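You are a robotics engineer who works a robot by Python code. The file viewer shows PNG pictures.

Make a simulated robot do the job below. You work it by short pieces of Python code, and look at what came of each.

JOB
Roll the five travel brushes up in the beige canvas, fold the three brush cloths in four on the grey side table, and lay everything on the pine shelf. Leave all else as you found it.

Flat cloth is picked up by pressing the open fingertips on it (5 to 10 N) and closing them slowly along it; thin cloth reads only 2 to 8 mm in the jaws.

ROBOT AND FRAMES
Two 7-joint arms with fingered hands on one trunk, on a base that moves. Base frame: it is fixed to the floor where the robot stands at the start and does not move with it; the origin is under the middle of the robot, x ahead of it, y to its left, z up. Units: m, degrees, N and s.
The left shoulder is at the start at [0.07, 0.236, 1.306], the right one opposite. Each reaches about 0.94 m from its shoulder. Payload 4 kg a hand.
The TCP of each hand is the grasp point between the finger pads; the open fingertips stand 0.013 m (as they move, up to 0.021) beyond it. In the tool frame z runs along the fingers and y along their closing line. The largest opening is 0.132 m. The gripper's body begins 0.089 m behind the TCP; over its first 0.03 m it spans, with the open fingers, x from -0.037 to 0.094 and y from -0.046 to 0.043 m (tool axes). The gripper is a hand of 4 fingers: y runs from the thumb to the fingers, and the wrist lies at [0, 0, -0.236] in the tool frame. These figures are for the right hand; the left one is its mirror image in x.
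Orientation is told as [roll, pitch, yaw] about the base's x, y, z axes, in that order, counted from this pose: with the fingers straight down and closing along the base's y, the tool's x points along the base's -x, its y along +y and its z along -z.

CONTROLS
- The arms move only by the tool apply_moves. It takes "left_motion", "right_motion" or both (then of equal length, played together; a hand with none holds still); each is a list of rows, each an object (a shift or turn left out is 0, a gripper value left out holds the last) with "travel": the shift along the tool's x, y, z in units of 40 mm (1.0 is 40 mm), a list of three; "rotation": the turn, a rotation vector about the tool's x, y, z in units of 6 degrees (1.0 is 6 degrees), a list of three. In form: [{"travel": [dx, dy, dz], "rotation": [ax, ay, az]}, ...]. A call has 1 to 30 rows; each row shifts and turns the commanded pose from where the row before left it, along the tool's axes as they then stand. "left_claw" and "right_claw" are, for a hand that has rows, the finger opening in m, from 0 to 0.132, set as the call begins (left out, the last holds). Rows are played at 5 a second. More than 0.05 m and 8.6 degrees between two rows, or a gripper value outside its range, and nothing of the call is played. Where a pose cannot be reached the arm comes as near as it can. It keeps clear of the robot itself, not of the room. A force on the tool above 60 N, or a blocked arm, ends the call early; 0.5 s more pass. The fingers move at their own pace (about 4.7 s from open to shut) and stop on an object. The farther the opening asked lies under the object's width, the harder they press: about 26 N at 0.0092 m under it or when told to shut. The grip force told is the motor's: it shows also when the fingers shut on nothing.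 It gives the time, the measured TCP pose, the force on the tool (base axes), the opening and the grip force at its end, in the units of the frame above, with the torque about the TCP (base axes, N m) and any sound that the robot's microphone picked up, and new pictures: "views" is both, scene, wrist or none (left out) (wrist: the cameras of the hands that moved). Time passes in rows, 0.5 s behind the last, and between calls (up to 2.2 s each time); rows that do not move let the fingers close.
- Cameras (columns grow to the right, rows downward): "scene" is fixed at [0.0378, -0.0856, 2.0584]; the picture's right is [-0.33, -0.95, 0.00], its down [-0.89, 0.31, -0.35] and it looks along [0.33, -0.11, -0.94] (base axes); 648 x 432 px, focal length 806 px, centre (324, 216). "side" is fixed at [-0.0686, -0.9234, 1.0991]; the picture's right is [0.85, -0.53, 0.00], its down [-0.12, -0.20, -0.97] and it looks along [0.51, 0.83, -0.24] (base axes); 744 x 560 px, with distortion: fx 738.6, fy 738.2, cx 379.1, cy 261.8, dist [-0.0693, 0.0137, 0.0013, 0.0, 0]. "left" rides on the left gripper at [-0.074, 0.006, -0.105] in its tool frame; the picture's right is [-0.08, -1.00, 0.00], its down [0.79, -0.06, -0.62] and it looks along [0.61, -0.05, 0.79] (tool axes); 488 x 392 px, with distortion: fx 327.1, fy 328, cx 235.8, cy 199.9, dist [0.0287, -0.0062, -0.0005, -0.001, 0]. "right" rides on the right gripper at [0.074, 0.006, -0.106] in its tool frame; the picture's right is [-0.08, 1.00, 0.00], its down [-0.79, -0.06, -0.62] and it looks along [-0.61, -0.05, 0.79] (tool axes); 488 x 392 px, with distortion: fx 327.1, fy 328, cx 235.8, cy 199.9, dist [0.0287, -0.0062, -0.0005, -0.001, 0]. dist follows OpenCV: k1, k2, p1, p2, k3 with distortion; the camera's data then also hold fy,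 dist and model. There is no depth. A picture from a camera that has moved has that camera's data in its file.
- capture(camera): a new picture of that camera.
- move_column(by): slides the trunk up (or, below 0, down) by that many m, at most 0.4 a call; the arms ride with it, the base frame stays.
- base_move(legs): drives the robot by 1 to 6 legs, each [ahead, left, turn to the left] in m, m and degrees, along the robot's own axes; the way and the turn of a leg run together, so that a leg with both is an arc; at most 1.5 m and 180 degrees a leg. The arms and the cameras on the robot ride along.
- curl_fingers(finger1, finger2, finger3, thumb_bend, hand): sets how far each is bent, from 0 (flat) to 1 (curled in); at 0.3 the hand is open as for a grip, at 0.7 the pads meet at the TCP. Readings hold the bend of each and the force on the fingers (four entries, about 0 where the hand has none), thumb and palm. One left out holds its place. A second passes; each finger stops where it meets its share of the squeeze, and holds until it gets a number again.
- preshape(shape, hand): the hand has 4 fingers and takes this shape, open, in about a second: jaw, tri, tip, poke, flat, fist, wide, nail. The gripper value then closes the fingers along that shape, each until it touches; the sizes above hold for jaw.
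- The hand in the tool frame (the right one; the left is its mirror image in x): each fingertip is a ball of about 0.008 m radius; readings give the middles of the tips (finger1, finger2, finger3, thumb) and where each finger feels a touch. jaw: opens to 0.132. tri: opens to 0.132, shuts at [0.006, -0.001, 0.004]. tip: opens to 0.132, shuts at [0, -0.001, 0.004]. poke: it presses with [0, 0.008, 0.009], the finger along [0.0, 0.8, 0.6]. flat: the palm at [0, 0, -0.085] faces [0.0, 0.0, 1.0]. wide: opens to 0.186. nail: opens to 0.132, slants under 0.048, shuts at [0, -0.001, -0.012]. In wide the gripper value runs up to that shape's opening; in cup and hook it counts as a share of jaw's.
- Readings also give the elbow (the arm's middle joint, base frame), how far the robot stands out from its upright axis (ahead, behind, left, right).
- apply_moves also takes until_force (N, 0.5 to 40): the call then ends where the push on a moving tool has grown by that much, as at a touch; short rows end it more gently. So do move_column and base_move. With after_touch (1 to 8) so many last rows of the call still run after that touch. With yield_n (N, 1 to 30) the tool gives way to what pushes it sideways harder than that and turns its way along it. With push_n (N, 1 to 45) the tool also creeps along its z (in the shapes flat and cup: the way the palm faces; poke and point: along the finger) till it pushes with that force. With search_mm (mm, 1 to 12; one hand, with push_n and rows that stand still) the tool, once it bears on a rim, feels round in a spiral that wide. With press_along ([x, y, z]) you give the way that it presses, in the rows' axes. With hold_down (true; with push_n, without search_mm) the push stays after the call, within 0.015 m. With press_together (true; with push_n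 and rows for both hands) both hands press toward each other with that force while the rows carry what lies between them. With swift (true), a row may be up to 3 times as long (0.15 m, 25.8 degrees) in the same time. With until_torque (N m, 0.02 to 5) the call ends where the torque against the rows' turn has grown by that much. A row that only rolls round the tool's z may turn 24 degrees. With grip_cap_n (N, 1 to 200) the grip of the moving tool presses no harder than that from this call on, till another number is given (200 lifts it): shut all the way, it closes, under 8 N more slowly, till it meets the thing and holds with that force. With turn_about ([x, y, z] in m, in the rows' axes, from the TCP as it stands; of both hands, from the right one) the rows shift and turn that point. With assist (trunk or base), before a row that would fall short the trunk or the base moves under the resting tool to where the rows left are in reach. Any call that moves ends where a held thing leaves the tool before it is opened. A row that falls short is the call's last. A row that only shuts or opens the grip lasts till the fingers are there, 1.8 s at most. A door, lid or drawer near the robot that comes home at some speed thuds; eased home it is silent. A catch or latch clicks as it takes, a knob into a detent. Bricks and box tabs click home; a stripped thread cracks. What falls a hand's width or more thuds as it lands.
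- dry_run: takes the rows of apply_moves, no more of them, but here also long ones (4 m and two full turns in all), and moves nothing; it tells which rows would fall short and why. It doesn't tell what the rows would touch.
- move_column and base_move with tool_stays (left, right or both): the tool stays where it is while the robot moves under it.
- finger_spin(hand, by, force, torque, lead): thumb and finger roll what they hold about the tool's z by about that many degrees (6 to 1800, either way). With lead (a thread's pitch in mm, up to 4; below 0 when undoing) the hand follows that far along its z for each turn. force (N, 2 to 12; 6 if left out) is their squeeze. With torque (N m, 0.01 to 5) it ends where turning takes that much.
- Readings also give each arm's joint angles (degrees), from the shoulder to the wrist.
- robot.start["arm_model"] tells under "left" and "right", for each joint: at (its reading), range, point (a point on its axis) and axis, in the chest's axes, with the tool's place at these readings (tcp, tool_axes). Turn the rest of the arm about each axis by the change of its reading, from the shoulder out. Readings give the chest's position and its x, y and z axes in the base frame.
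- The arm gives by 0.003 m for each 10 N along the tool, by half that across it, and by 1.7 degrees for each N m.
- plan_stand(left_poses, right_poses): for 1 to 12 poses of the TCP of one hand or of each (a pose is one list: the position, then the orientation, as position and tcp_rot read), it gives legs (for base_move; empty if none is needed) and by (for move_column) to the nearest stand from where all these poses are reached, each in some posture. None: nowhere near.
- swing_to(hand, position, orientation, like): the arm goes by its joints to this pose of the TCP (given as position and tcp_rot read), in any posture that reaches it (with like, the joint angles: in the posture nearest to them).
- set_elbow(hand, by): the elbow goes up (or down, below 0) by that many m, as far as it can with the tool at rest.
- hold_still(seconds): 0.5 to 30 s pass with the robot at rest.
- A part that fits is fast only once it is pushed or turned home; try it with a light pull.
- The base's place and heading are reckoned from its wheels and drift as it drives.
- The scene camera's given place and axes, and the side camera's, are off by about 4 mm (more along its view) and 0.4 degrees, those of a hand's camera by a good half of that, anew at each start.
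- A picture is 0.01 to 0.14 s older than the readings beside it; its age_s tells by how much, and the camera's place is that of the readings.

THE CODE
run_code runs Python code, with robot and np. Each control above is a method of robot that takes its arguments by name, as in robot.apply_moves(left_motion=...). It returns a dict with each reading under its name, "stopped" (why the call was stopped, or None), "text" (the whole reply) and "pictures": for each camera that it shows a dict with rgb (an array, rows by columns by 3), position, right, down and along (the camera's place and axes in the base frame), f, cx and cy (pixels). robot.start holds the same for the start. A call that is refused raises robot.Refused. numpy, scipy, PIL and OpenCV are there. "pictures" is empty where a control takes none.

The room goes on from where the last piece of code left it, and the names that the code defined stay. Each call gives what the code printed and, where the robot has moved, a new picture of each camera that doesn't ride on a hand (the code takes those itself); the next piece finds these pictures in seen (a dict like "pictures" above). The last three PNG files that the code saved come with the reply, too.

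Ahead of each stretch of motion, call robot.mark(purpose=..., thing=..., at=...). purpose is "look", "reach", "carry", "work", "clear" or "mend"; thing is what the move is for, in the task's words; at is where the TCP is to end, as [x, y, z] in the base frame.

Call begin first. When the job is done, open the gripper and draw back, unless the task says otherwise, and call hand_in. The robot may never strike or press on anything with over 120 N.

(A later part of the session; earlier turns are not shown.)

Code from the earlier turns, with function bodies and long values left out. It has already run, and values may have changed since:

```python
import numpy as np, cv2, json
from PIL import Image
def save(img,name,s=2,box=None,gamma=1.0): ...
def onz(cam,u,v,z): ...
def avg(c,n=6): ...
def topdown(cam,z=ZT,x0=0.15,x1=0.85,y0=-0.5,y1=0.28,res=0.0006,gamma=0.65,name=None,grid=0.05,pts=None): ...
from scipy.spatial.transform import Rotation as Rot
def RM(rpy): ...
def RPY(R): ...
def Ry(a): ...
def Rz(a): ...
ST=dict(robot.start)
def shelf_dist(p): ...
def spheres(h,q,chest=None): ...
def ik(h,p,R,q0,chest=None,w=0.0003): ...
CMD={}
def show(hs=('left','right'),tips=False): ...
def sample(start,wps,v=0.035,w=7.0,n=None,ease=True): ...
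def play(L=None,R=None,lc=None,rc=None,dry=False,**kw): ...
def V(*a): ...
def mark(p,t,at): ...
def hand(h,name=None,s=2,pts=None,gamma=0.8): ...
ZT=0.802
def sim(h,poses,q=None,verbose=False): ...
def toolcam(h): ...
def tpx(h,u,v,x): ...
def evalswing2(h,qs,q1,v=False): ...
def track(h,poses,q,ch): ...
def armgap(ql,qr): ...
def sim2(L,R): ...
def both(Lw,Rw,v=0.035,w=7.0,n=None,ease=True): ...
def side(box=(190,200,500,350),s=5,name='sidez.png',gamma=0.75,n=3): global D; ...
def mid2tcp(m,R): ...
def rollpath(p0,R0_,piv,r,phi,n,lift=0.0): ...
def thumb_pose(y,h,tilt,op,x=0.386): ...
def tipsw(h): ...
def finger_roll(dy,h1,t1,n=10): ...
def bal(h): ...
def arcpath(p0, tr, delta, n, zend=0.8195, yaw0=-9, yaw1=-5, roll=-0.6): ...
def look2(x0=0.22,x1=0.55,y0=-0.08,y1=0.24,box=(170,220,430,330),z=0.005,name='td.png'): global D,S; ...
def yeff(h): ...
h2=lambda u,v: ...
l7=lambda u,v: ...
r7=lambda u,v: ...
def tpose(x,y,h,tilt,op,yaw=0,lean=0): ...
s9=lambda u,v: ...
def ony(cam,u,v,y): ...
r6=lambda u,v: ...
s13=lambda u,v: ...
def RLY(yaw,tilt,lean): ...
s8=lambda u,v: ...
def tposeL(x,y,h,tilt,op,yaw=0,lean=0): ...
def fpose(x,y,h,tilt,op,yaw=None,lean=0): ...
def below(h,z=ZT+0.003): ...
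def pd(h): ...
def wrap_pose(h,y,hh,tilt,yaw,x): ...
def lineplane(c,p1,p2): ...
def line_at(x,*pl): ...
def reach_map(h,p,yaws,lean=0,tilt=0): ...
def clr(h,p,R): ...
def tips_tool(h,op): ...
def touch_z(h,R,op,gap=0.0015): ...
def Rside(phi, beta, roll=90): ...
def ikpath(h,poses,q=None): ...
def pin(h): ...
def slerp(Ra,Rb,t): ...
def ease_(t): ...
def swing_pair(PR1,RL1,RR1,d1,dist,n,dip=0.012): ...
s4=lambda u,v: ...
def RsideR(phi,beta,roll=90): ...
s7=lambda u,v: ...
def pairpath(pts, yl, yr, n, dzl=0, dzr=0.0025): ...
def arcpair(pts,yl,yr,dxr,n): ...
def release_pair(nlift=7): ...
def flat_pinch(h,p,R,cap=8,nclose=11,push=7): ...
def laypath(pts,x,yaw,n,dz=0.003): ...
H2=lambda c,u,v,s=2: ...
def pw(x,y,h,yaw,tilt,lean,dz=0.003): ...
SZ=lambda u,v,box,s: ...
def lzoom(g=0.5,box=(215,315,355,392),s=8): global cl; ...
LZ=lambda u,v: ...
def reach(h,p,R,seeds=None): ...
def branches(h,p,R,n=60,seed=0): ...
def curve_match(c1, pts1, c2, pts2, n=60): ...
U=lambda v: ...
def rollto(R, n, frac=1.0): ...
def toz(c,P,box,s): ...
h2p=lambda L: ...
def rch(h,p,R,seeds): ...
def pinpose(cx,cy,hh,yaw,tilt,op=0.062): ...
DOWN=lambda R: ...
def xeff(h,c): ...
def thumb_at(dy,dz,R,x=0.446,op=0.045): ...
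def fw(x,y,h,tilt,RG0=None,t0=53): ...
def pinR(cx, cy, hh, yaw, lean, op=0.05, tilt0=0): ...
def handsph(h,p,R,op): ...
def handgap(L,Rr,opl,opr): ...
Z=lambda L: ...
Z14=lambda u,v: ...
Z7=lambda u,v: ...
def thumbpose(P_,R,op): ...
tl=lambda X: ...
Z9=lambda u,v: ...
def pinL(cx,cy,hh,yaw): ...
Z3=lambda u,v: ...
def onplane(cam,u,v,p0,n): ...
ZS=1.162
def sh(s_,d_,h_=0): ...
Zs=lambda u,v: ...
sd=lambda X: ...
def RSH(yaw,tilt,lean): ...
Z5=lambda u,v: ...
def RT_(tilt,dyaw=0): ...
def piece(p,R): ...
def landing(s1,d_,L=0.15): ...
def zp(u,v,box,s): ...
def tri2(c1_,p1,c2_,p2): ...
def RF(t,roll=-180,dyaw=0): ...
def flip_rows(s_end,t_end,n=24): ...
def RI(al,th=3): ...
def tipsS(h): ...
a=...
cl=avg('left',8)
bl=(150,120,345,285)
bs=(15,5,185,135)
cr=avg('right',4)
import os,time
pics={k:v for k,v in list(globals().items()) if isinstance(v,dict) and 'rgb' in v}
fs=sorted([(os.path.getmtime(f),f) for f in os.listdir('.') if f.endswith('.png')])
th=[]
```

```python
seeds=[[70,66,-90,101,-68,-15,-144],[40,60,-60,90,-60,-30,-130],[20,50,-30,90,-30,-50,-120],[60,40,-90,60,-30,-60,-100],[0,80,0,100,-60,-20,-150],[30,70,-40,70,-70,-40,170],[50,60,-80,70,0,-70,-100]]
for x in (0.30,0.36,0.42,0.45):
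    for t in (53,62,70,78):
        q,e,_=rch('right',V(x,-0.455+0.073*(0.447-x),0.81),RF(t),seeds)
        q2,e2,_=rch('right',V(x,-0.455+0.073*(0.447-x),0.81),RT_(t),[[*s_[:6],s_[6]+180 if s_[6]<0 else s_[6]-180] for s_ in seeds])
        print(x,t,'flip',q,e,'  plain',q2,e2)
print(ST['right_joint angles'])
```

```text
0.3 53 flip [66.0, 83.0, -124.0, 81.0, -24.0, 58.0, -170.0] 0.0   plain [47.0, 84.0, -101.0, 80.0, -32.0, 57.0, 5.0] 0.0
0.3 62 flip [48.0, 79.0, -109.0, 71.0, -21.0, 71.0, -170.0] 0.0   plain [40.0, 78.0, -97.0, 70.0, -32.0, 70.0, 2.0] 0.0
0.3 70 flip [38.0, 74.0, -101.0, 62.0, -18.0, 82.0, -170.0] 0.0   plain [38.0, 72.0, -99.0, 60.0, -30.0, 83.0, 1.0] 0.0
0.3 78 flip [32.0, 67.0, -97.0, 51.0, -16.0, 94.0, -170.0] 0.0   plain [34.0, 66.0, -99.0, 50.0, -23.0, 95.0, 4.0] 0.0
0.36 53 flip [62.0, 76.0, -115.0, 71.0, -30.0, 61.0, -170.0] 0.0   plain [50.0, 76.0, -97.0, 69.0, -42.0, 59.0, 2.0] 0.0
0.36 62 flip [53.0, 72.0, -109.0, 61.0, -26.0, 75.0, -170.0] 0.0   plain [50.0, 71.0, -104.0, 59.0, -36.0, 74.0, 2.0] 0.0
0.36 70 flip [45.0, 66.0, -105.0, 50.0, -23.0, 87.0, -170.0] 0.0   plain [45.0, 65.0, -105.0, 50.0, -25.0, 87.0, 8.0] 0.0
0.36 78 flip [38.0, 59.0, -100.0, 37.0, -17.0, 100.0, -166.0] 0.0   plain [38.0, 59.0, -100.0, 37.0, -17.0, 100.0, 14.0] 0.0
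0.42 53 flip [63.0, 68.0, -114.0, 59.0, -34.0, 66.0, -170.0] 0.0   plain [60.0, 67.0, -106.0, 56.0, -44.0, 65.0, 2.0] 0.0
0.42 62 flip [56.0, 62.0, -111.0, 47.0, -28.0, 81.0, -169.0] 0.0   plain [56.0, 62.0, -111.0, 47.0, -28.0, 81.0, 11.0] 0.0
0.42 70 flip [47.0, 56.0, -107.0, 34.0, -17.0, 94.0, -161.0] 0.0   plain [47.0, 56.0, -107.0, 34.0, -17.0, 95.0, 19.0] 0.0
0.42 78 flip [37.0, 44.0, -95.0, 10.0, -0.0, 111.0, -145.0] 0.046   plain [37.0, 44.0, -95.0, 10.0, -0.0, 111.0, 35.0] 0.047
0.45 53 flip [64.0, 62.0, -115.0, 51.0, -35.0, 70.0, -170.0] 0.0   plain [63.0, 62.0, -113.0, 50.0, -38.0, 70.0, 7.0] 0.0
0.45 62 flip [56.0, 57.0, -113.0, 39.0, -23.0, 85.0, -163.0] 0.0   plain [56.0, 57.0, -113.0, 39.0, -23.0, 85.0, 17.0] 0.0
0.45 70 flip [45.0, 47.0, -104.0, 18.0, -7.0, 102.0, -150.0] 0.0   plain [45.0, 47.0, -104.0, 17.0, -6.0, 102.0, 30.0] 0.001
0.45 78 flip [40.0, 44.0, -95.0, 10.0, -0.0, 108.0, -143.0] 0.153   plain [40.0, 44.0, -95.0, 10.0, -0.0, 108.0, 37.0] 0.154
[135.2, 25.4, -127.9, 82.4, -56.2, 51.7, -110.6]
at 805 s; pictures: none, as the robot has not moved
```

```python
a=avg('scene',10)
im=topdown(a,ZT+0.006,0.47,0.70,-0.48,-0.24,0.00025,name='t1.png',grid=0.02,gamma=0.55)
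im=topdown(a,ZT+0.006,0.19,0.42,-0.48,-0.24,0.00025,name='t2.png',grid=0.02,gamma=0.6)
```

```text
at 805 s; pictures: t1.png, t2.png
```

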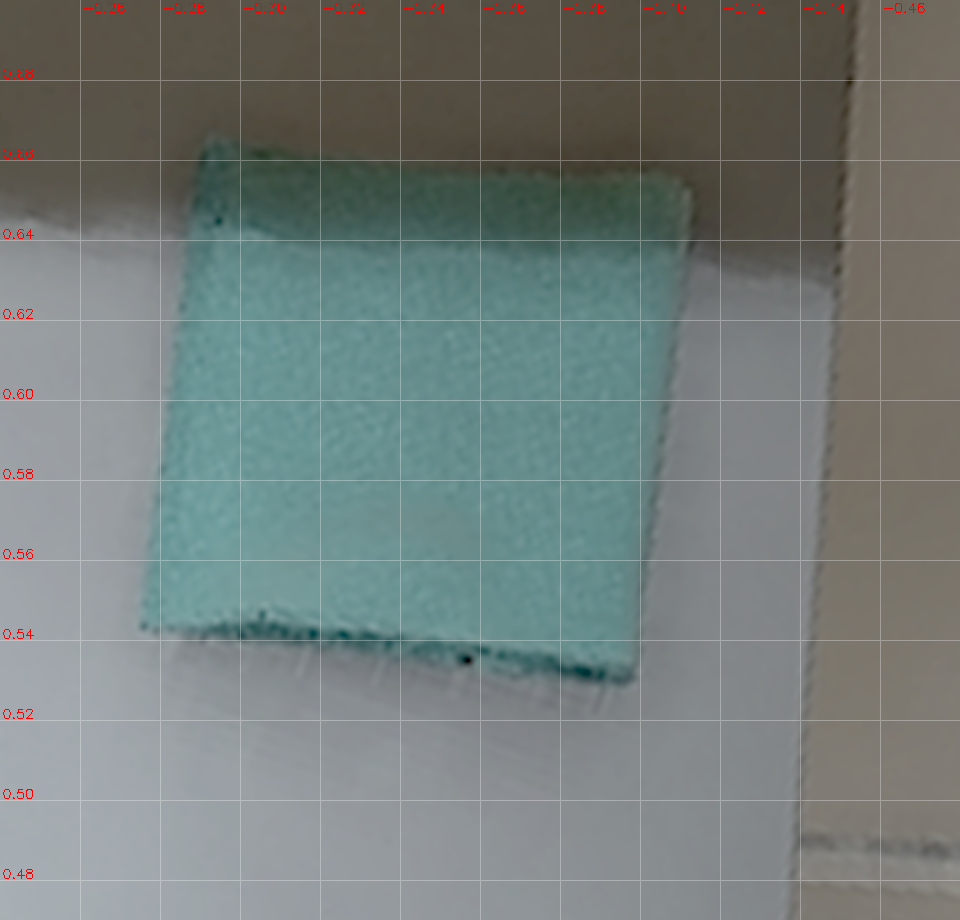

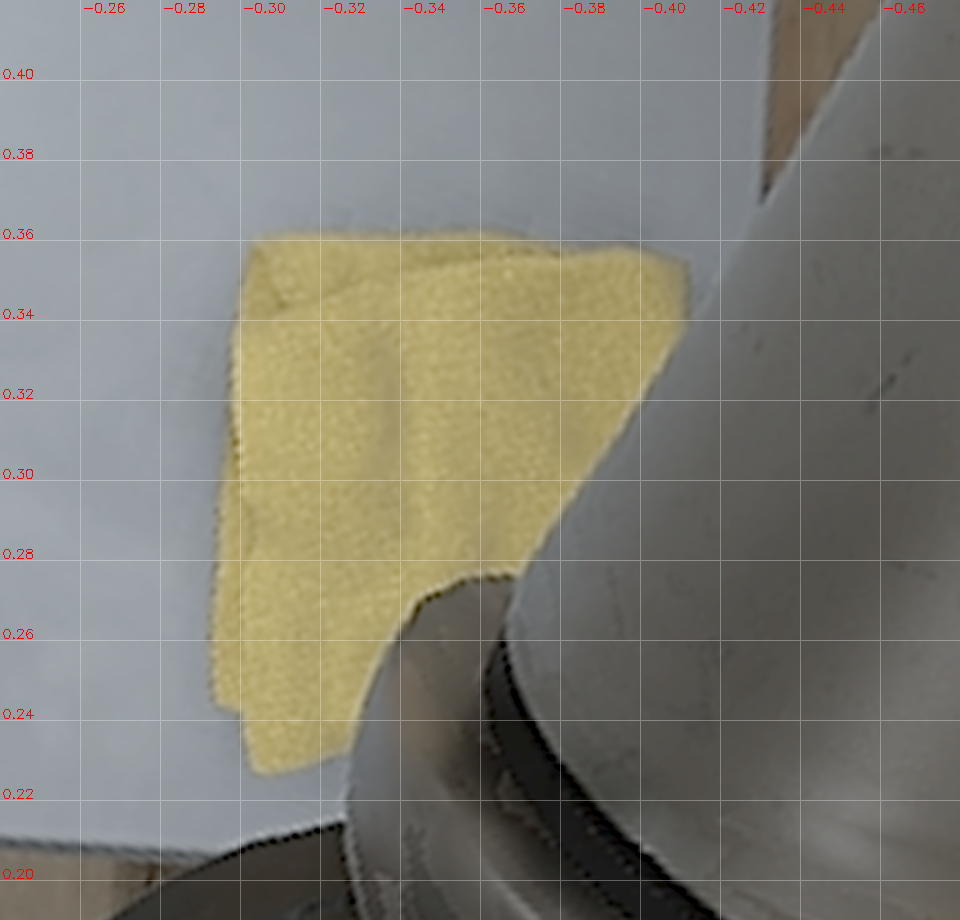

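```python
def pinF(cx,cy,hh,yaw,lean,op=0.03):
    f=V(-0.023,op/2+0.008,0.0052);t=V(0,-(op/2+0.0097),0.0037)
    R=Rz(yaw)@RLY(0,0,lean)@Rz(-180)
    l=R@(f-t);a_=np.arcsin(l[2]/np.linalg.norm(l));ax=U(np.cross(l,V(0,0,1)))
    R=Rot.from_rotvec(-a_*ax).as_matrix()@R
    return V(cx,cy,ZT+hh)-R@((f+t)/2),R
pp_=pinF(0.601,-0.328,0.022,-5,28)
print(pp_[0],RPY(pp_[1]),[np.round(pp_[0]+pp_[1]@v-V(0,0,ZT),4) for v in (V(-0.023,0.023,0.0052),V(0,0.023,0.0052),V(0,-0.0247,0.0037))])
def RB(lean,tilt=0,yaw=-4.2): return Rz(yaw)@Ry(-lean)@RM([tilt,0,0])@Rz(-180)
wps=[(V(0.53,-0.17,1.245),RB(12,16)),(V(0.465,-0.25,1.13),RB(30,5)),(V(0.485,-0.305,0.96),RB(35,-5)),(pp_[0]+V(-0.015,0,0.035),pp_[1]),pp_]
rowsA=sample(CMD['right'],wps,n=25)
q=sim('right',rowsA)
pe=pinF(0.4457,-0.386,0.0126,-2.4,28)
rowsB=sample(pinF(0.601,-0.328,0.0126,-5,28),[pe],n=14)
q=sim('right',rowsB,q)
d=play(R=rowsA,dry=True)
```

```text
[ 0.60991255 -0.32770737  0.83255897] [  13.22827565   22.34703993 -179.34578727] [array([ 0.5888, -0.3515,  0.022 ]), array([ 0.6101, -0.3513,  0.0307]), array([ 0.6132, -0.3045,  0.022 ])]
sim right end q [  78.   45. -105.   90.  -58.  -33. -137.] err 0.061 {'shelf': -0.017, 'wall': 0.095, 'table': 0.082}
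sim right end q [  74.   69. -112.  117.  -48.  -45. -143.] err 0.0 {'shelf': -0.002, 'wall': 0.123, 'table': 0.072}
every row is in reach
right fingertips at the last pose, as now bent (base frame): [[0.63, -0.348, 0.839], [0.609, -0.348, 0.83], [0.587, -0.348, 0.821], [0.611, -0.309, 0.822]]
at 805 s; pictures: scene, side
```

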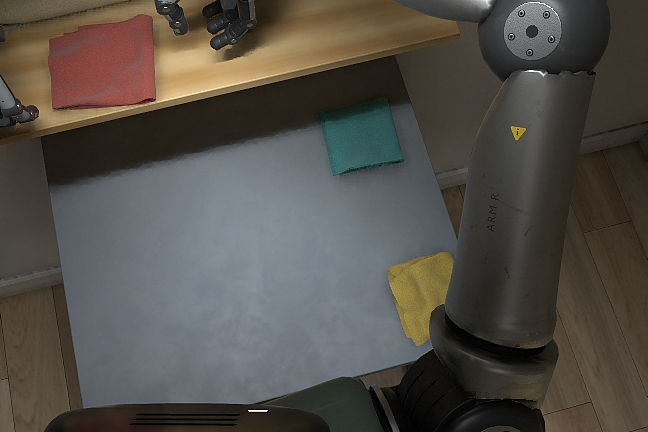

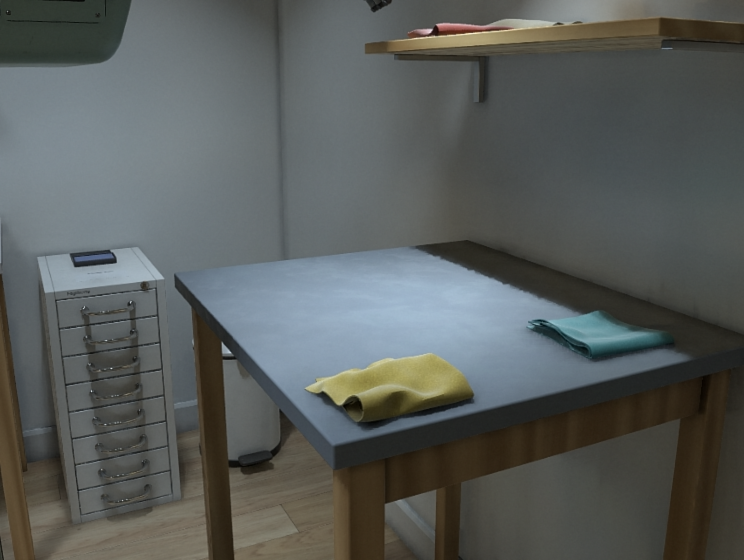

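```python
for lean,op in ((28,0.03),(36,0.04),(42,0.04),(48,0.04)):
    pp_=pinF(0.601,-0.328,0.022,-5,lean,op)
    wps=[(V(0.52,-0.17,1.245),RB(14,16)),(V(0.45,-0.26,1.13),RB(32,8)),(V(0.47,-0.32,0.95),RB(42,0)),(pp_[0]+V(-0.025,0,0.030),pp_[1]),pp_]
    rowsA=sample(CMD['right'],wps,n=25)
    q=np.array(ST['right_joint angles'],float);cs=[]
    for p,R in rowsA:
        q,e=ik('right',p,R,q);S_=spheres('right',q);dd=shelf_dist(S_[:,:3])-S_[:,3];cs.append((round(dd.min(),3),int(dd.argmin()),round(e,2)))
    print(lean,op,RPY(pp_[1]).round(1),q.round(0),cs[::2])
```

```text
28 0.03 [  13.2   22.3 -179.3] [  44.   43.  -52.   87.  -72.  -54. -158.] [(np.float64(0.131), 27, 0.0), (np.float64(0.137), 27, 0.0), (np.float64(0.148), 27, 0.0), (np.float64(0.139), 27, 0.0), (np.float64(0.127), 27, 0.0), (np.float64(0.091), 28, 0.19), (np.float64(0.059), 28, 0.2), (np.float64(0.063), 28, 0.1), (np.float64(0.083), 28, 0.0), (np.float64(0.084), 28, 0.0), (np.float64(0.059), 14, 0.0), (np.float64(-0.01), 14, 0.0), (np.float64(-0.003), 14, 0.0)]
36 0.04 [  15.3   31.  -176.5] [  35.   47.  -50.   96.  -53.  -60. -170.] [(np.float64(0.131), 27, 0.0), (np.float64(0.137), 27, 0.0), (np.float64(0.148), 27, 0.0), (np.float64(0.139), 27, 0.0), (np.float64(0.127), 27, 0.0), (np.float64(0.092), 28, 0.18), (np.float64(0.059), 28, 0.2), (np.float64(0.062), 28, 0.1), (np.float64(0.082), 28, 0.0), (np.float64(0.088), 28, 0.0), (np.float64(0.097), 14, 0.0), (np.float64(0.051), 14, 0.0), (np.float64(0.049), 14, 0.0)]
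42 0.04 [  18.5   36.3 -173.2] [  44.   53.  -70.  100.  -38.  -60. -170.] [(np.float64(0.131), 27, 0.0), (np.float64(0.137), 27, 0.0), (np.float64(0.148), 27, 0.0), (np.float64(0.139), 27, 0.0), (np.float64(0.127), 27, 0.0), (np.float64(0.092), 28, 0.18), (np.float64(0.059), 28, 0.2), (np.float64(0.062), 28, 0.11), (np.float64(0.082), 28, 0.0), (np.float64(0.09), 28, 0.0), (np.float64(0.099), 28, 0.0), (np.float64(0.08), 14, 0.0), (np.float64(0.077), 14, 0.0)]
48 0.04 [  22.2   41.6 -169.2] [  58.   56.  -95.  103.  -20.  -60. -170.] [(np.float64(0.131), 27, 0.0), (np.float64(0.137), 27, 0.0), (np.float64(0.148), 27, 0.0), (np.float64(0.139), 27, 0.0), (np.float64(0.127), 27, 0.0), (np.float64(0.093), 28, 0.18), (np.float64(0.059), 28, 0.2), (np.float64(0.062), 28, 0.11), (np.float64(0.082), 28, 0.0), (np.float64(0.093), 28, 0.0), (np.float64(0.101), 28, 0.0), (np.float64(0.108), 14, 0.0), (np.float64(0.106), 14, 0.0)]
at 805 s; pictures: none, as the robot has not moved
```

```python
for yaw in (-35,-20,-5,10):
  for lean in (38,44):
    pp_=pinF(0.601,-0.328,0.022,yaw,lean,0.04)
    wps=[(V(0.52,-0.17,1.245),RB(22,18)),(V(0.46,-0.25,1.13),RB(48,10,yaw/2)),(V(0.47,-0.32,0.95),RB(46,0,yaw)),(pp_[0]+V(-0.025,0,0.030),pp_[1]),pp_]
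    rowsA=sample(CMD['right'],wps,n=25)
    rowsB=sample(pinF(0.601,-0.328,0.0126,yaw,lean,0.04),[pinF(0.4457,-0.386,0.0126,yaw+2.6,lean,0.04)],n=14)
    print(yaw,lean);q=sim('right',rowsA);q=sim('right',rowsB,q)
```

```text
-35 38
sim right end q [  95.   20. -143.   86.  -59.  -23.  -79.] err 0.54 {'shelf': 0.001, 'wall': 0.098, 'table': 0.073}
sim right end q [  94.   38. -145.  115.  -64.  -46.  -72.] err 0.0 {'shelf': 0.007, 'wall': 0.137, 'table': 0.063}
-35 44
sim right end q [  93.   16. -144.   87.  -62.  -29.  -74.] err 0.54 {'shelf': 0.017, 'wall': 0.098, 'table': 0.066}
sim right end q [  90.   33. -145.  115.  -72.  -52.  -61.] err 0.0 {'shelf': 0.025, 'wall': 0.148, 'table': 0.057}
-20 38
sim right end q [  78.   40. -111.   92.  -62.  -46. -114.] err 0.527 {'shelf': 0.01, 'wall': 0.098, 'table': 0.073}
sim right end q [  77.   62. -121.  119.  -50.  -61. -120.] err 0.0 {'shelf': 0.023, 'wall': 0.143, 'table': 0.063}
-20 44
sim right end q [  80.   38. -117.   94.  -59.  -52. -110.] err 0.527 {'shelf': 0.033, 'wall': 0.098, 'table': 0.066}
sim right end q [  84.   57. -135.  120.  -42.  -68. -118.] err 0.0 {'shelf': 0.045, 'wall': 0.156, 'table': 0.057}
-5 38
sim right end q [  37.   50.  -56.   98.  -48.  -60. -170.] err 0.46 {'shelf': 0.057, 'wall': 0.098, 'table': 0.073}
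sim right end q [  56.   76. -102.  122.  -18.  -56. -170.] err 0.0 {'shelf': 0.068, 'wall': 0.15, 'table': 0.063}
-5 44
sim right end q [  48.   55.  -77.  101.  -32.  -60. -170.] err 0.46 {'shelf': 0.057, 'wall': 0.098, 'table': 0.066}
sim right end q [  87.   68. -145.  122.    1.  -60. -170.] err 0.071 {'shelf': 0.096, 'wall': 0.165, 'table': 0.057}
10 38
sim right end q [ -64.  145.   10.  108.   -7.  -24. -139.] err 0.533 {'shelf': 0.047, 'wall': 0.098, 'table': 0.12}
sim right end q [ -64.  123.   -1.  122.    8.  -38. -169.] err 0.589 {'shelf': 0.052, 'wall': 0.166, 'table': 0.081}
10 44
sim right end q [ -64.  145.    8.  110.   -2.  -29. -142.] err 0.575 {'shelf': 0.06, 'wall': 0.098, 'table': 0.12}
sim right end q [ -64.  127.   -5.  123.   15.  -40. -170.] err 0.633 {'shelf': 0.064, 'wall': 0.175, 'table': 0.085}
at 805 s; pictures: none, as the robot has not moved
```

```python
for yaw,lean in ((-10,42),(-13,44)):
    pp_=pinF(0.601,-0.328,0.022,yaw,lean,0.04)
    wps=[(V(0.54,-0.17,1.255),RF(30,-180,-4)),(V(0.465,-0.25,1.22),RF(40,-180,-14)),(V(0.445,-0.33,1.08),RB(12,40,-14)),(V(0.48,-0.35,0.94),RB(32,18,-10)),(pp_[0]+V(-0.03,0,0.030),pp_[1]),pp_]
    rowsA=sample(CMD['right'],wps,n=28)
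    rowsB=sample(pinF(0.601,-0.328,0.0126,yaw,lean,0.04),[pinF(0.4457,-0.386,0.0126,yaw+2.6,lean,0.04)],n=14)
    print(yaw,lean);q=sim('right',rowsA);q=sim('right',rowsB,q)
    d=play(R=rowsA,dry=True)
q=sim('right',rowsA,verbose=True)
```

```text
-10 42
sim right end q [  92.   37. -136.   99.  -42.  -45. -118.] err 0.0 {'shelf': 0.035, 'wall': 0.093, 'table': 0.068}
sim right end q [  89.   65. -145.  122.  -10.  -62. -156.] err 0.0 {'shelf': 0.051, 'wall': 0.157, 'table': 0.059}
every row is in reach
right fingertips at the last pose, as now bent (base frame): [[0.625, -0.347, 0.847], [0.606, -0.348, 0.833], [0.588, -0.348, 0.82], [0.612, -0.309, 0.824]]
-13 44
sim right end q [  90.   36. -135.   98.  -46.  -48. -113.] err 0.0 {'shelf': 0.034, 'wall': 0.093, 'table': 0.066}
sim right end q [  88.   63. -145.  122.   -9.  -66. -152.] err 0.0 {'shelf': 0.052, 'wall': 0.16, 'table': 0.057}
every row is in reach
right fingertips at the last pose, as now bent (base frame): [[0.623, -0.348, 0.848], [0.605, -0.348, 0.834], [0.587, -0.348, 0.82], [0.613, -0.31, 0.824]]
[ 0.601 -0.128  1.242] [ 136.   28. -128.   84.  -56.   51. -110.] 0.0 {'shelf': 0.132, 'wall': 0.093, 'table': 0.464}
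[ 0.581 -0.14   1.248] [ 138.   33. -126.   90.  -56.   50. -108.] 0.0 {'shelf': 0.137, 'wall': 0.112, 'table': 0.464}
[ 0.559 -0.155  1.254] [ 139.   41. -125.   96.  -56.   48. -106.] 0.0 {'shelf': 0.139, 'wall': 0.135, 'table': 0.464}
[ 0.538 -0.172  1.255] [ 141.   48. -124.  102.  -56.   47. -105.] 0.0 {'shelf': 0.139, 'wall': 0.157, 'table': 0.464}
[ 0.517 -0.19   1.252] [ 143.   55. -124.  107.  -56.   44. -103.] 0.0 {'shelf': 0.138, 'wall': 0.18, 'table': 0.464}
[ 0.497 -0.208  1.245] [ 145.   61. -125.  112.  -57.   42. -102.] 0.0 {'shelf': 0.135, 'wall': 0.201, 'table': 0.464}
[ 0.48  -0.227  1.235] [ 147.   68. -125.  117.  -59.   40. -103.] 0.0 {'shelf': 0.132, 'wall': 0.221, 'table': 0.464}
[ 0.466 -0.247  1.222] [ 149.   76. -126.  120.  -61.   38. -104.] 0.0 {'shelf': 0.12, 'wall': 0.237, 'table': 0.457}
[ 0.459 -0.266  1.204] [ 149.   81. -127.  121.  -64.   36. -109.] 0.0 {'shelf': 0.106, 'wall': 0.245, 'table': 0.438}
[ 0.454 -0.283  1.183] [ 149.   85. -128.  122.  -66.   33. -115.] 0.0 {'shelf': 0.09, 'wall': 0.251, 'table': 0.417}
[ 0.451 -0.297  1.16 ] [ 148.   89. -129.  122.  -68.   31. -121.] 0.0 {'shelf': 0.073, 'wall': 0.255, 'table': 0.393}
[ 0.448 -0.31   1.135] [ 147.   93. -130.  122.  -68.   28. -126.] 0.0 {'shelf': 0.056, 'wall': 0.259, 'table': 0.369}
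[ 0.446 -0.321  1.11 ] [ 145.   96. -132.  122.  -68.   25. -132.] 0.0 {'shelf': 0.043, 'wall': 0.262, 'table': 0.343}
[ 0.445 -0.329  1.084] [ 143.   98. -133.  122.  -66.   22. -137.] 0.0 {'shelf': 0.034, 'wall': 0.265, 'table': 0.317}
[ 0.446 -0.335  1.057] [ 141.  100. -135.  124.  -64.   16. -140.] 0.0 {'shelf': 0.037, 'wall': 0.269, 'table': 0.292}
[ 0.45  -0.34   1.031] [ 140.  101. -138.  125.  -61.    8. -143.] 0.0 {'shelf': 0.039, 'wall': 0.271, 'table': 0.268}
[ 0.456 -0.344  1.004] [ 138.  101. -141.  126.  -56.    1. -146.] 0.0 {'shelf': 0.045, 'wall': 0.271, 'table': 0.243}
[ 0.464 -0.347  0.978] [ 134.   99. -145.  126.  -49.   -6. -149.] 0.0 {'shelf': 0.055, 'wall': 0.27, 'table': 0.217}
[ 0.474 -0.35   0.953] [ 126.   94. -145.  127.  -39.  -14. -151.] 0.0 {'shelf': 0.067, 'wall': 0.268, 'table': 0.193}
[ 0.483 -0.35   0.935] [ 119.   89. -145.  127.  -31.  -21. -152.] 0.0 {'shelf': 0.077, 'wall': 0.265, 'table': 0.174}
[ 0.495 -0.347  0.921] [ 114.   80. -145.  126.  -27.  -29. -148.] 0.0 {'shelf': 0.082, 'wall': 0.256, 'table': 0.161}
[ 0.51  -0.343  0.909] [ 110.   71. -144.  125.  -27.  -37. -141.] 0.0 {'shelf': 0.087, 'wall': 0.244, 'table': 0.149}
[ 0.527 -0.337  0.899] [ 106.   62. -142.  122.  -31.  -43. -133.] 0.0 {'shelf': 0.093, 'wall': 0.23, 'table': 0.138}
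[ 0.545 -0.332  0.888] [ 102.   53. -139.  118.  -38.  -47. -123.] 0.0 {'shelf': 0.089, 'wall': 0.215, 'table': 0.125}
[ 0.563 -0.328  0.876] [  97.   45. -136.  113.  -47.  -50. -113.] 0.0 {'shelf': 0.067, 'wall': 0.198, 'table': 0.11}
[ 0.582 -0.327  0.86 ] [  93.   39. -134.  106.  -52.  -50. -109.] 0.0 {'shelf': 0.052, 'wall': 0.18, 'table': 0.092}
[ 0.599 -0.327  0.844] [  91.   37. -134.  101.  -48.  -49. -112.] 0.0 {'shelf': 0.047, 'wall': 0.163, 'table': 0.075}
[ 0.607 -0.327  0.835] [  90.   36. -135.   98.  -46.  -48. -113.] 0.0 {'shelf': 0.046, 'wall': 0.155, 'table': 0.066}
sim right end q [  90.   36. -135.   98.  -46.  -48. -113.] err 0.0 {'shelf': 0.034, 'wall': 0.093, 'table': 0.066}
at 805 s; pictures: scene, side
```

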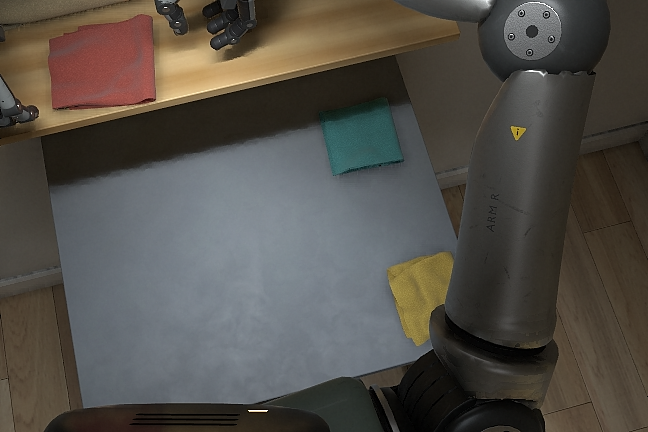

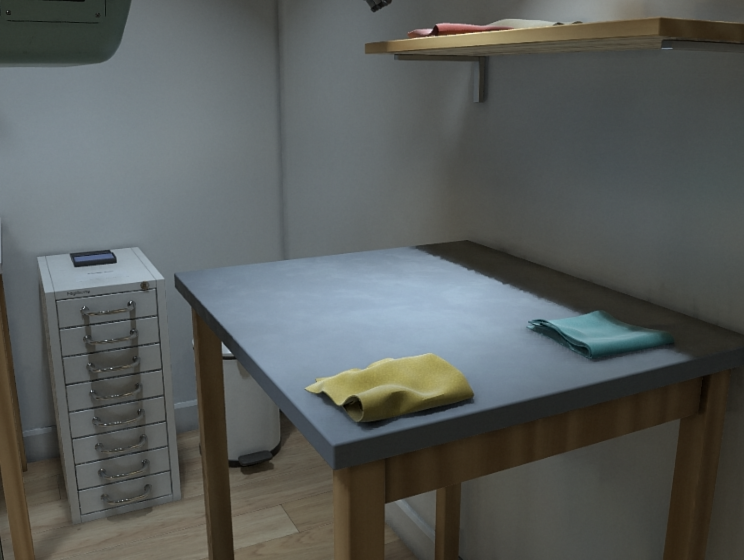

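```python
yaw,lean=-12,44
pp_=pinF(0.601,-0.328,0.026,yaw,lean,0.04)
wps=[(V(0.54,-0.17,1.255),RF(30,-180,-4)),(V(0.46,-0.25,1.22),RF(40,-180,-14)),(V(0.436,-0.335,1.08),RB(12,40,-14)),(V(0.474,-0.352,0.94),RB(32,18,-10)),(pp_[0]+V(-0.03,0,0.028),pp_[1]),pp_]
rowsA=sample(CMD['right'],wps,n=28)
q=sim('right',rowsA)
d=play(R=rowsA,dry=True)
if 'every row' in d['text']:
    mark('reach','teal brush cloth',pp_[0])
    r=play(R=rowsA,rc=0.04)
    show(('right',),True);print(tipsw('right').round(4))
    hand('right','r.png',s=2,gamma=0.7)
    side((470,250,744,400),4)
```

```text
sim right end q [  91.   37. -135.   99.  -45.  -48. -115.] err 0.0 {'shelf': 0.043, 'wall': 0.093, 'table': 0.07}
every row is in reach
right fingertips at the last pose, as now bent (base frame): [[0.623, -0.347, 0.852], [0.605, -0.348, 0.838], [0.587, -0.348, 0.823], [0.612, -0.309, 0.828]]
t 811.6 stopped None chest z 1.3062
right [0.6049, -0.3274, 0.8359] [19.4, 38.2, -179.2] F [-0.1, -0.2, -0.5] open 0.039 grip 0.0 ff [0.0, 0.0, 0.1, 0.0, 0.0, 0.0] q [83.0, 43.0, -122.1, 99.9, -47.0, -53.0, -123.2] cmd-meas [2.4 0.2 2.7] {'shelf': 0.05, 'wall': 0.161, 'table': 0.07}
   tips [[0.0233, 0.0283, 0.0058], [-0.0003, 0.0287, 0.0051], [-0.0228, 0.0271, 0.0048], [-0.0001, -0.0296, 0.0044]] bend [0.58, 0.58, 0.58, 0.58]
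[[ 0.6212 -0.3558  0.0514]
 [ 0.6021 -0.3562  0.0374]
 [ 0.5846 -0.3548  0.0233]
 [ 0.6131 -0.3008  0.0229]]
at 812 s; pictures: scene, side, r.png, sidez.png
```

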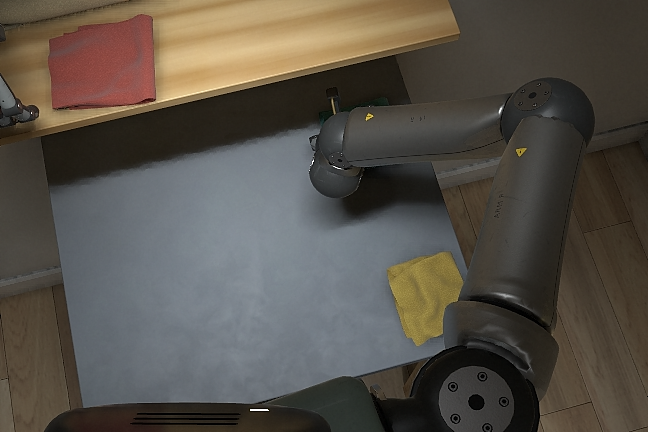

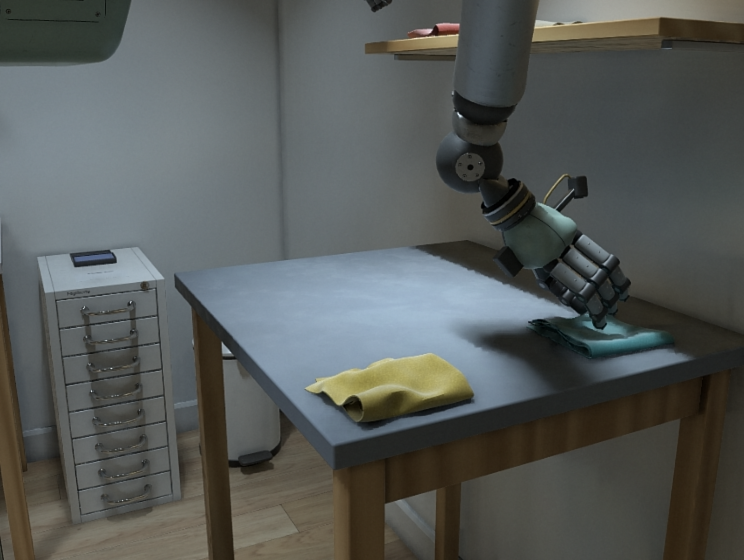

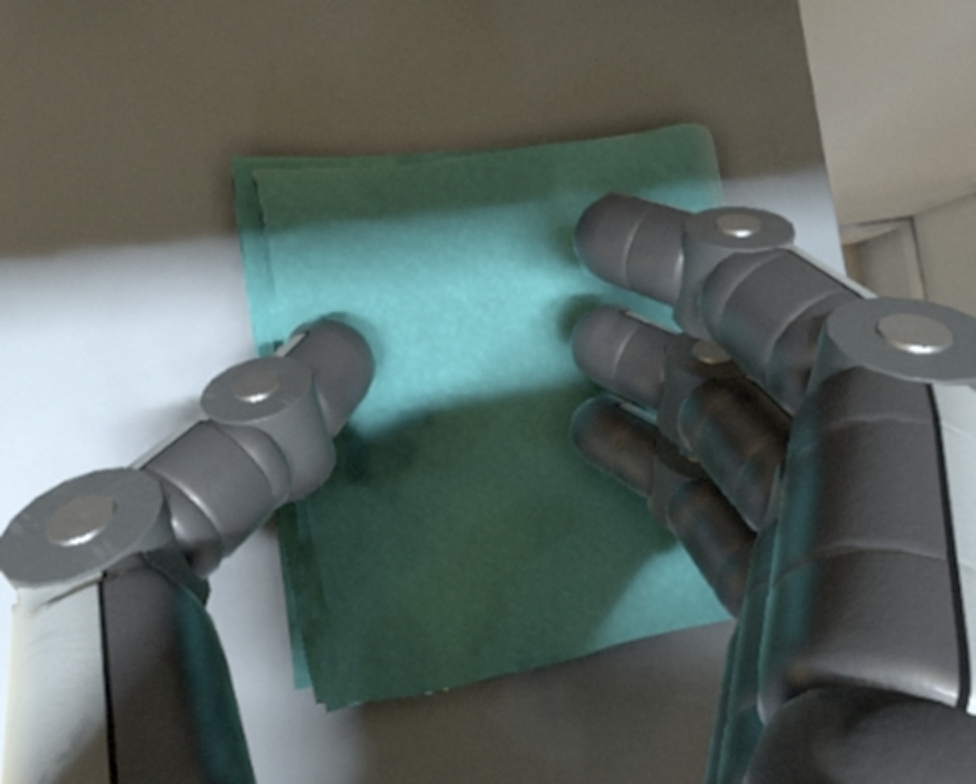

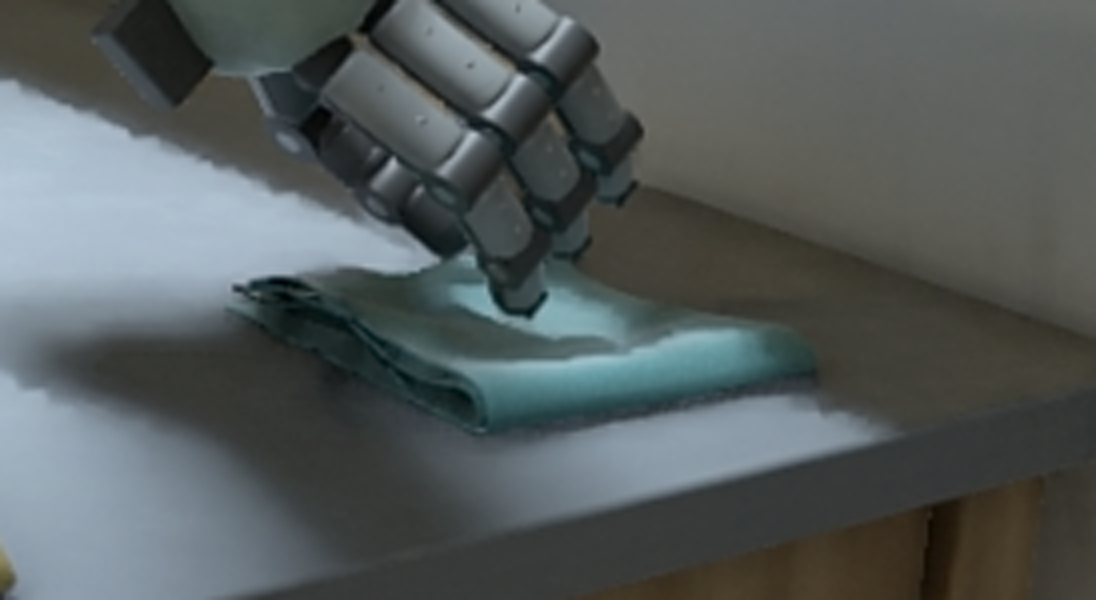

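```python
p1=pinF(0.601,-0.328,0.0155,yaw,lean,0.04);p2=pinF(0.4457,-0.386,0.0155,yaw+2.6,lean,0.04)
rows=sample(CMD['right'],[p1],n=2,ease=False)+[p1]*4+sample(p1,[p2],n=16)
d=play(R=rows,dry=True)
if 'every row' in d['text']:
    mark('work','teal brush cloth',p2[0])
    r=play(R=rows,push_n=3.5,press_along=DOWN(p1[1]))
    show(('right',),True);print(tipsw('right').round(4))
    cr=hand('right','r.png',s=2,gamma=0.7)
    side((380,270,680,440),4)
```

```text
every row is in reach
right fingertips at the last pose, as now bent (base frame): [[0.467, -0.413, 0.843], [0.449, -0.414, 0.829], [0.431, -0.415, 0.815], [0.457, -0.358, 0.815]]
t 816.5 stopped None chest z 1.306
right [0.4514, -0.3844, 0.8261] [19.3, 38.6, -177.0] F [0.7, 0.5, 4.6] open 0.0405 grip 0.0 ff [0.1, 0.0, 0.0, 0.1, 0.1, 0.0] q [88.8, 63.0, -148.2, 123.0, -3.7, -66.2, -155.8] cmd-meas [0. 0. 0.] {'shelf': 0.192, 'wall': 0.312, 'table': 0.059}
   tips [[0.0233, 0.0283, 0.0058], [-0.0003, 0.0287, 0.0051], [-0.0228, 0.0271, 0.0048], [0.0011, -0.0302, 0.0023]] bend [0.58, 0.58, 0.58, 0.57]
[[ 0.4687 -0.4122  0.0417]
 [ 0.4498 -0.4133  0.0276]
 [ 0.4323 -0.4126  0.0133]
 [ 0.4584 -0.3563  0.0153]]
at 817 s; pictures: scene, side, r.png, sidez.png
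```

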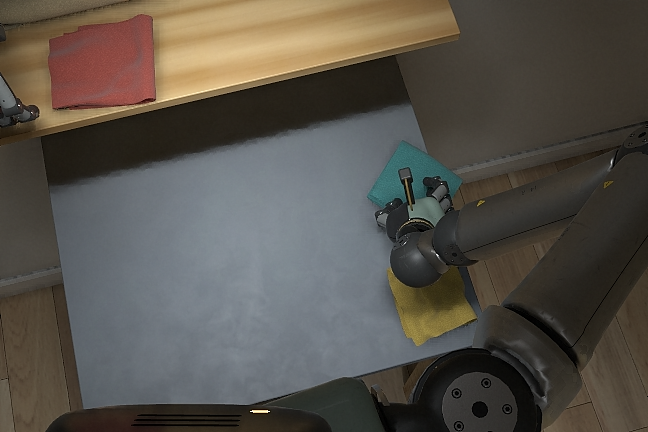

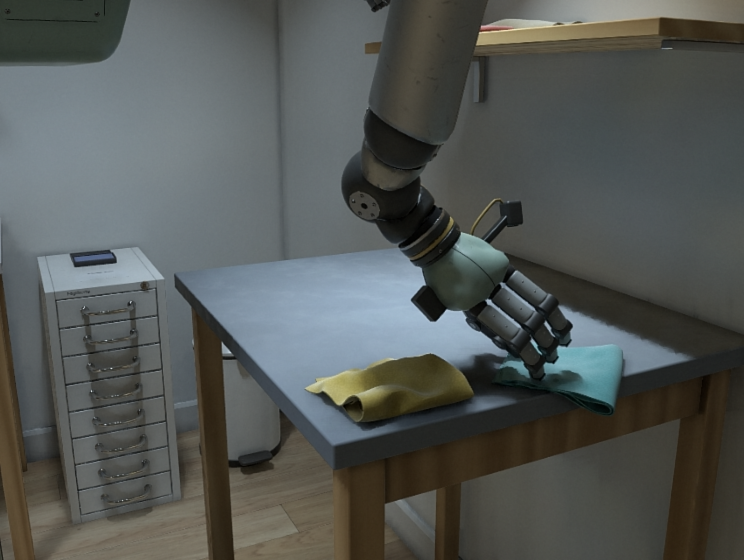

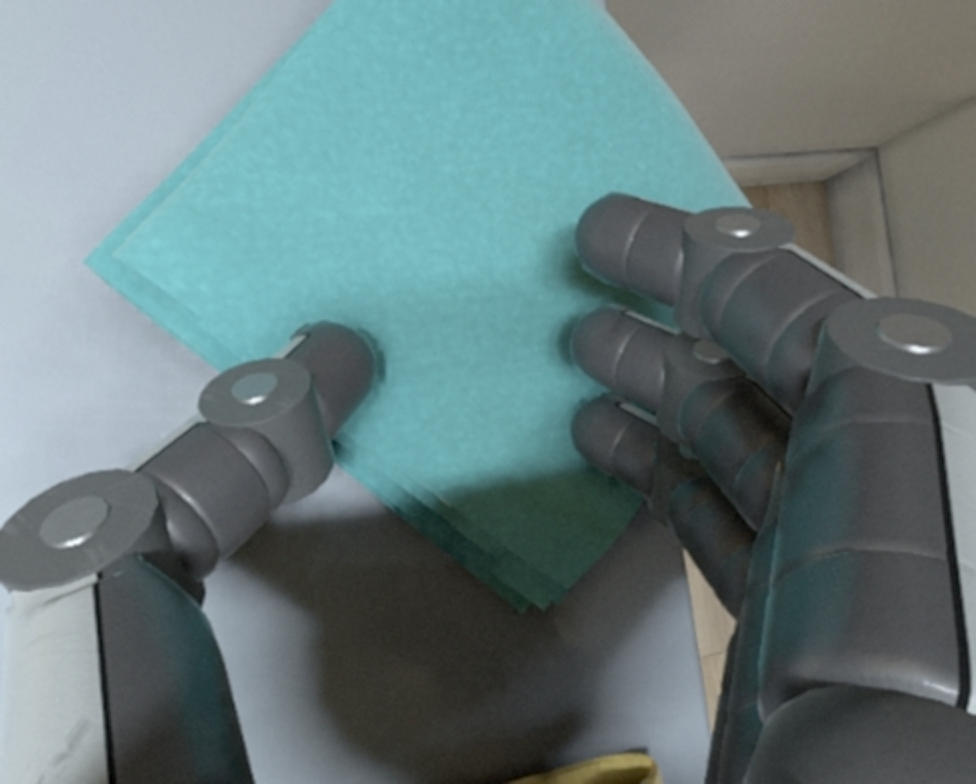

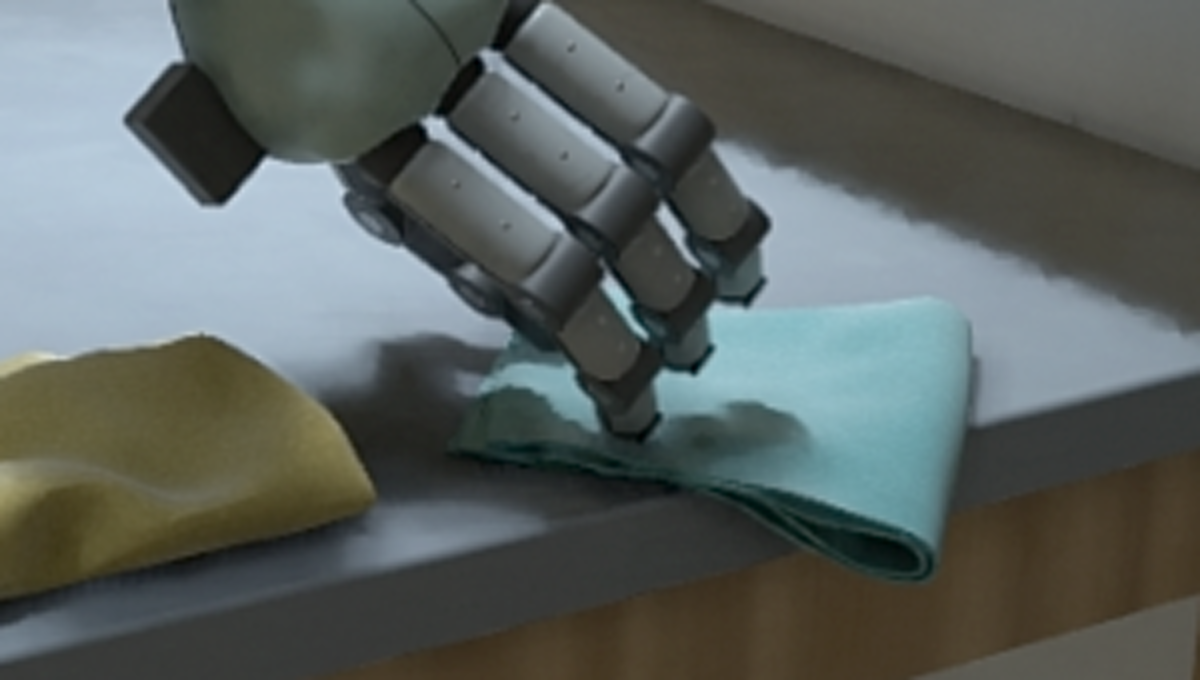

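```python
a=avg('scene',8)
topdown(a,ZT+0.006,0.37,0.61,-0.52,-0.28,0.00025,name='t1.png',grid=0.02,gamma=0.6)
c1_=onz(cr,*SZ(87,263,(0,0),2),ZT+0.003);c2_=onz(cr,*SZ(535,610,(0,0),2),ZT+0.004)
print(c1_,c2_,np.degrees(np.arctan2(*(c1_-c2_)[[1,0]])),np.linalg.norm(c1_-c2_))
print([onz(cr,*SZ(*p,(0,0),2),ZT).round(4) for p in ((705,660),(718,770),(690,570))])
```

```text
[ 0.48721218 -0.31542469  0.805     ] [ 0.39316809 -0.39143379  0.806     ] 38.94612761352097 0.12092425677080158
[array([ 0.3682, -0.4319,  0.802 ]), array([ 0.3419, -0.4288,  0.802 ]), array([ 0.3904, -0.4333,  0.802 ])]
at 817 s; pictures: t1.png
```

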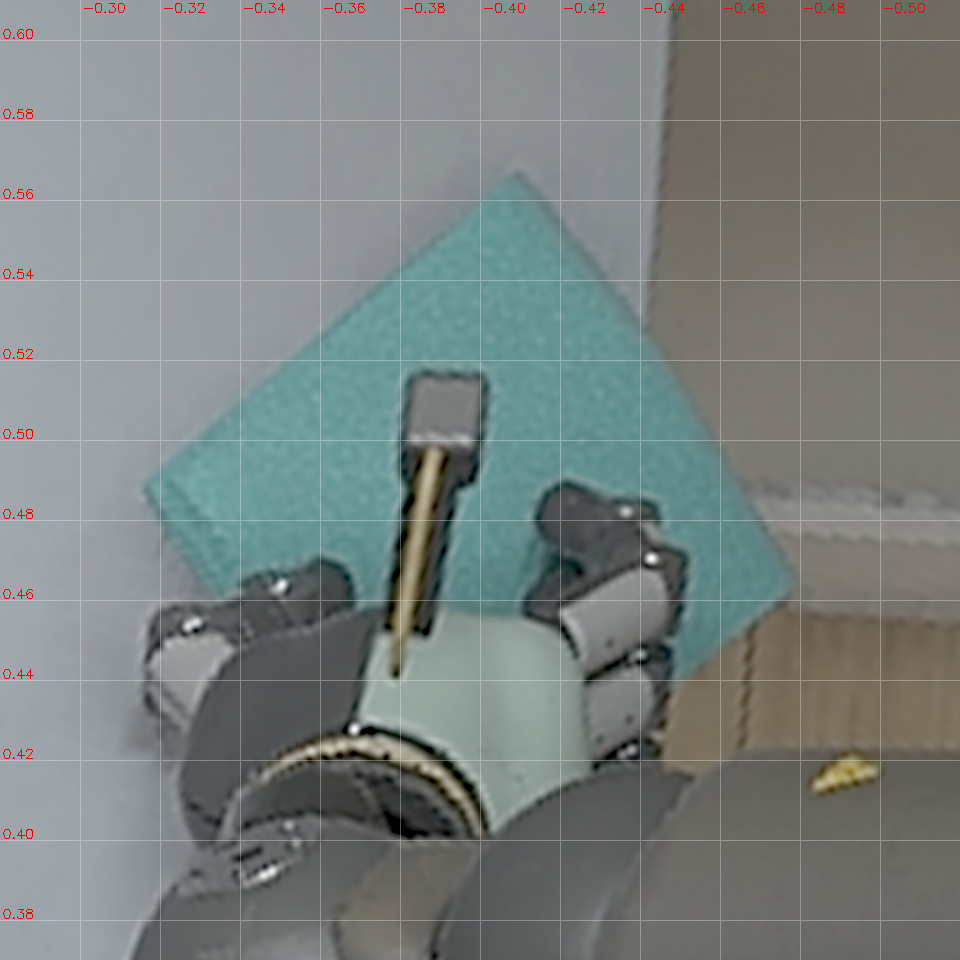

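```python
def rot_about(pose,c,axis,deg):
    Q=Rot.from_rotvec(U(axis)*np.radians(deg)).as_matrix();return (c+Q@(pose[0]-c),Q@pose[1])
cur=CMD['right'];T=tipsw('right')+V(0,0,ZT);th_,f3=T[3],T[2]
ax=np.cross(V(0,0,1),f3-th_)      # positive turn lowers finger3
p1=rot_about(cur,th_,ax,3.2)
tipt=np.array(ST['right_fingertips'])
W=lambda P_: P_[0]+tipt@P_[1].T-V(0,0,ZT)
print(W(p1).round(4))
M_=V(0.440,-0.3534,ZT)
def turn_pose(k,up=20):
    w=W(p1)+V(0,0,ZT);line=V(*(w[3]-w[2])[:2],0)
    P_=rot_about(p1,w[3],line,up*k)
    P_=rot_about(P_,M_,V(0,0,1),-43*k);return (P_[0]+k*V(0.011,0.011,0),P_[1])
for up in (0,20):
    w=np.ones(13);w[[0,-1]]=0.5;u=np.cumsum(w)/w.sum()
    rows=[p1]*3+[turn_pose(k,up) for k in u]
    print(up,W(rows[-1]).round(4),rows[-1][1][:,2].round(2));q=sim('right',rows);d=play(R=rows,dry=True)
```

```text
[[ 0.4681 -0.4134  0.039 ]
 [ 0.4495 -0.4138  0.0245]
 [ 0.4324 -0.4124  0.0099]
 [ 0.4584 -0.3563  0.0153]]
0 [[ 0.4306 -0.4055  0.039 ]
 [ 0.4167 -0.3931  0.0245]
 [ 0.4052 -0.3803  0.0099]
 [ 0.4625 -0.357   0.0153]] [ 0.28 -0.62 -0.74]
sim right end q [  -1.   26.  -12.  111.  -69. -108. -139.] err 0.0 {'shelf': 0.151, 'wall': 0.307, 'table': 0.056}
every row is in reach
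right fingertips at the last pose, as now bent (base frame): [[0.43, -0.406, 0.841], [0.416, -0.394, 0.826], [0.403, -0.382, 0.812], [0.461, -0.358, 0.815]]
20 [[ 0.4329 -0.4111  0.0264]
 [ 0.4175 -0.3951  0.0184]
 [ 0.4045 -0.3786  0.0102]
 [ 0.4625 -0.357   0.0153]] [ 0.17 -0.34 -0.92]
sim right end q [  75.   55. -107.  111.  -77.  -38.  -73.] err 0.0 {'shelf': 0.075, 'wall': 0.285, 'table': 0.056}
every row is in reach
right fingertips at the last pose, as now bent (base frame): [[0.432, -0.411, 0.829], [0.417, -0.396, 0.82], [0.403, -0.38, 0.812], [0.461, -0.358, 0.816]]
at 817 s; pictures: scene, side
```

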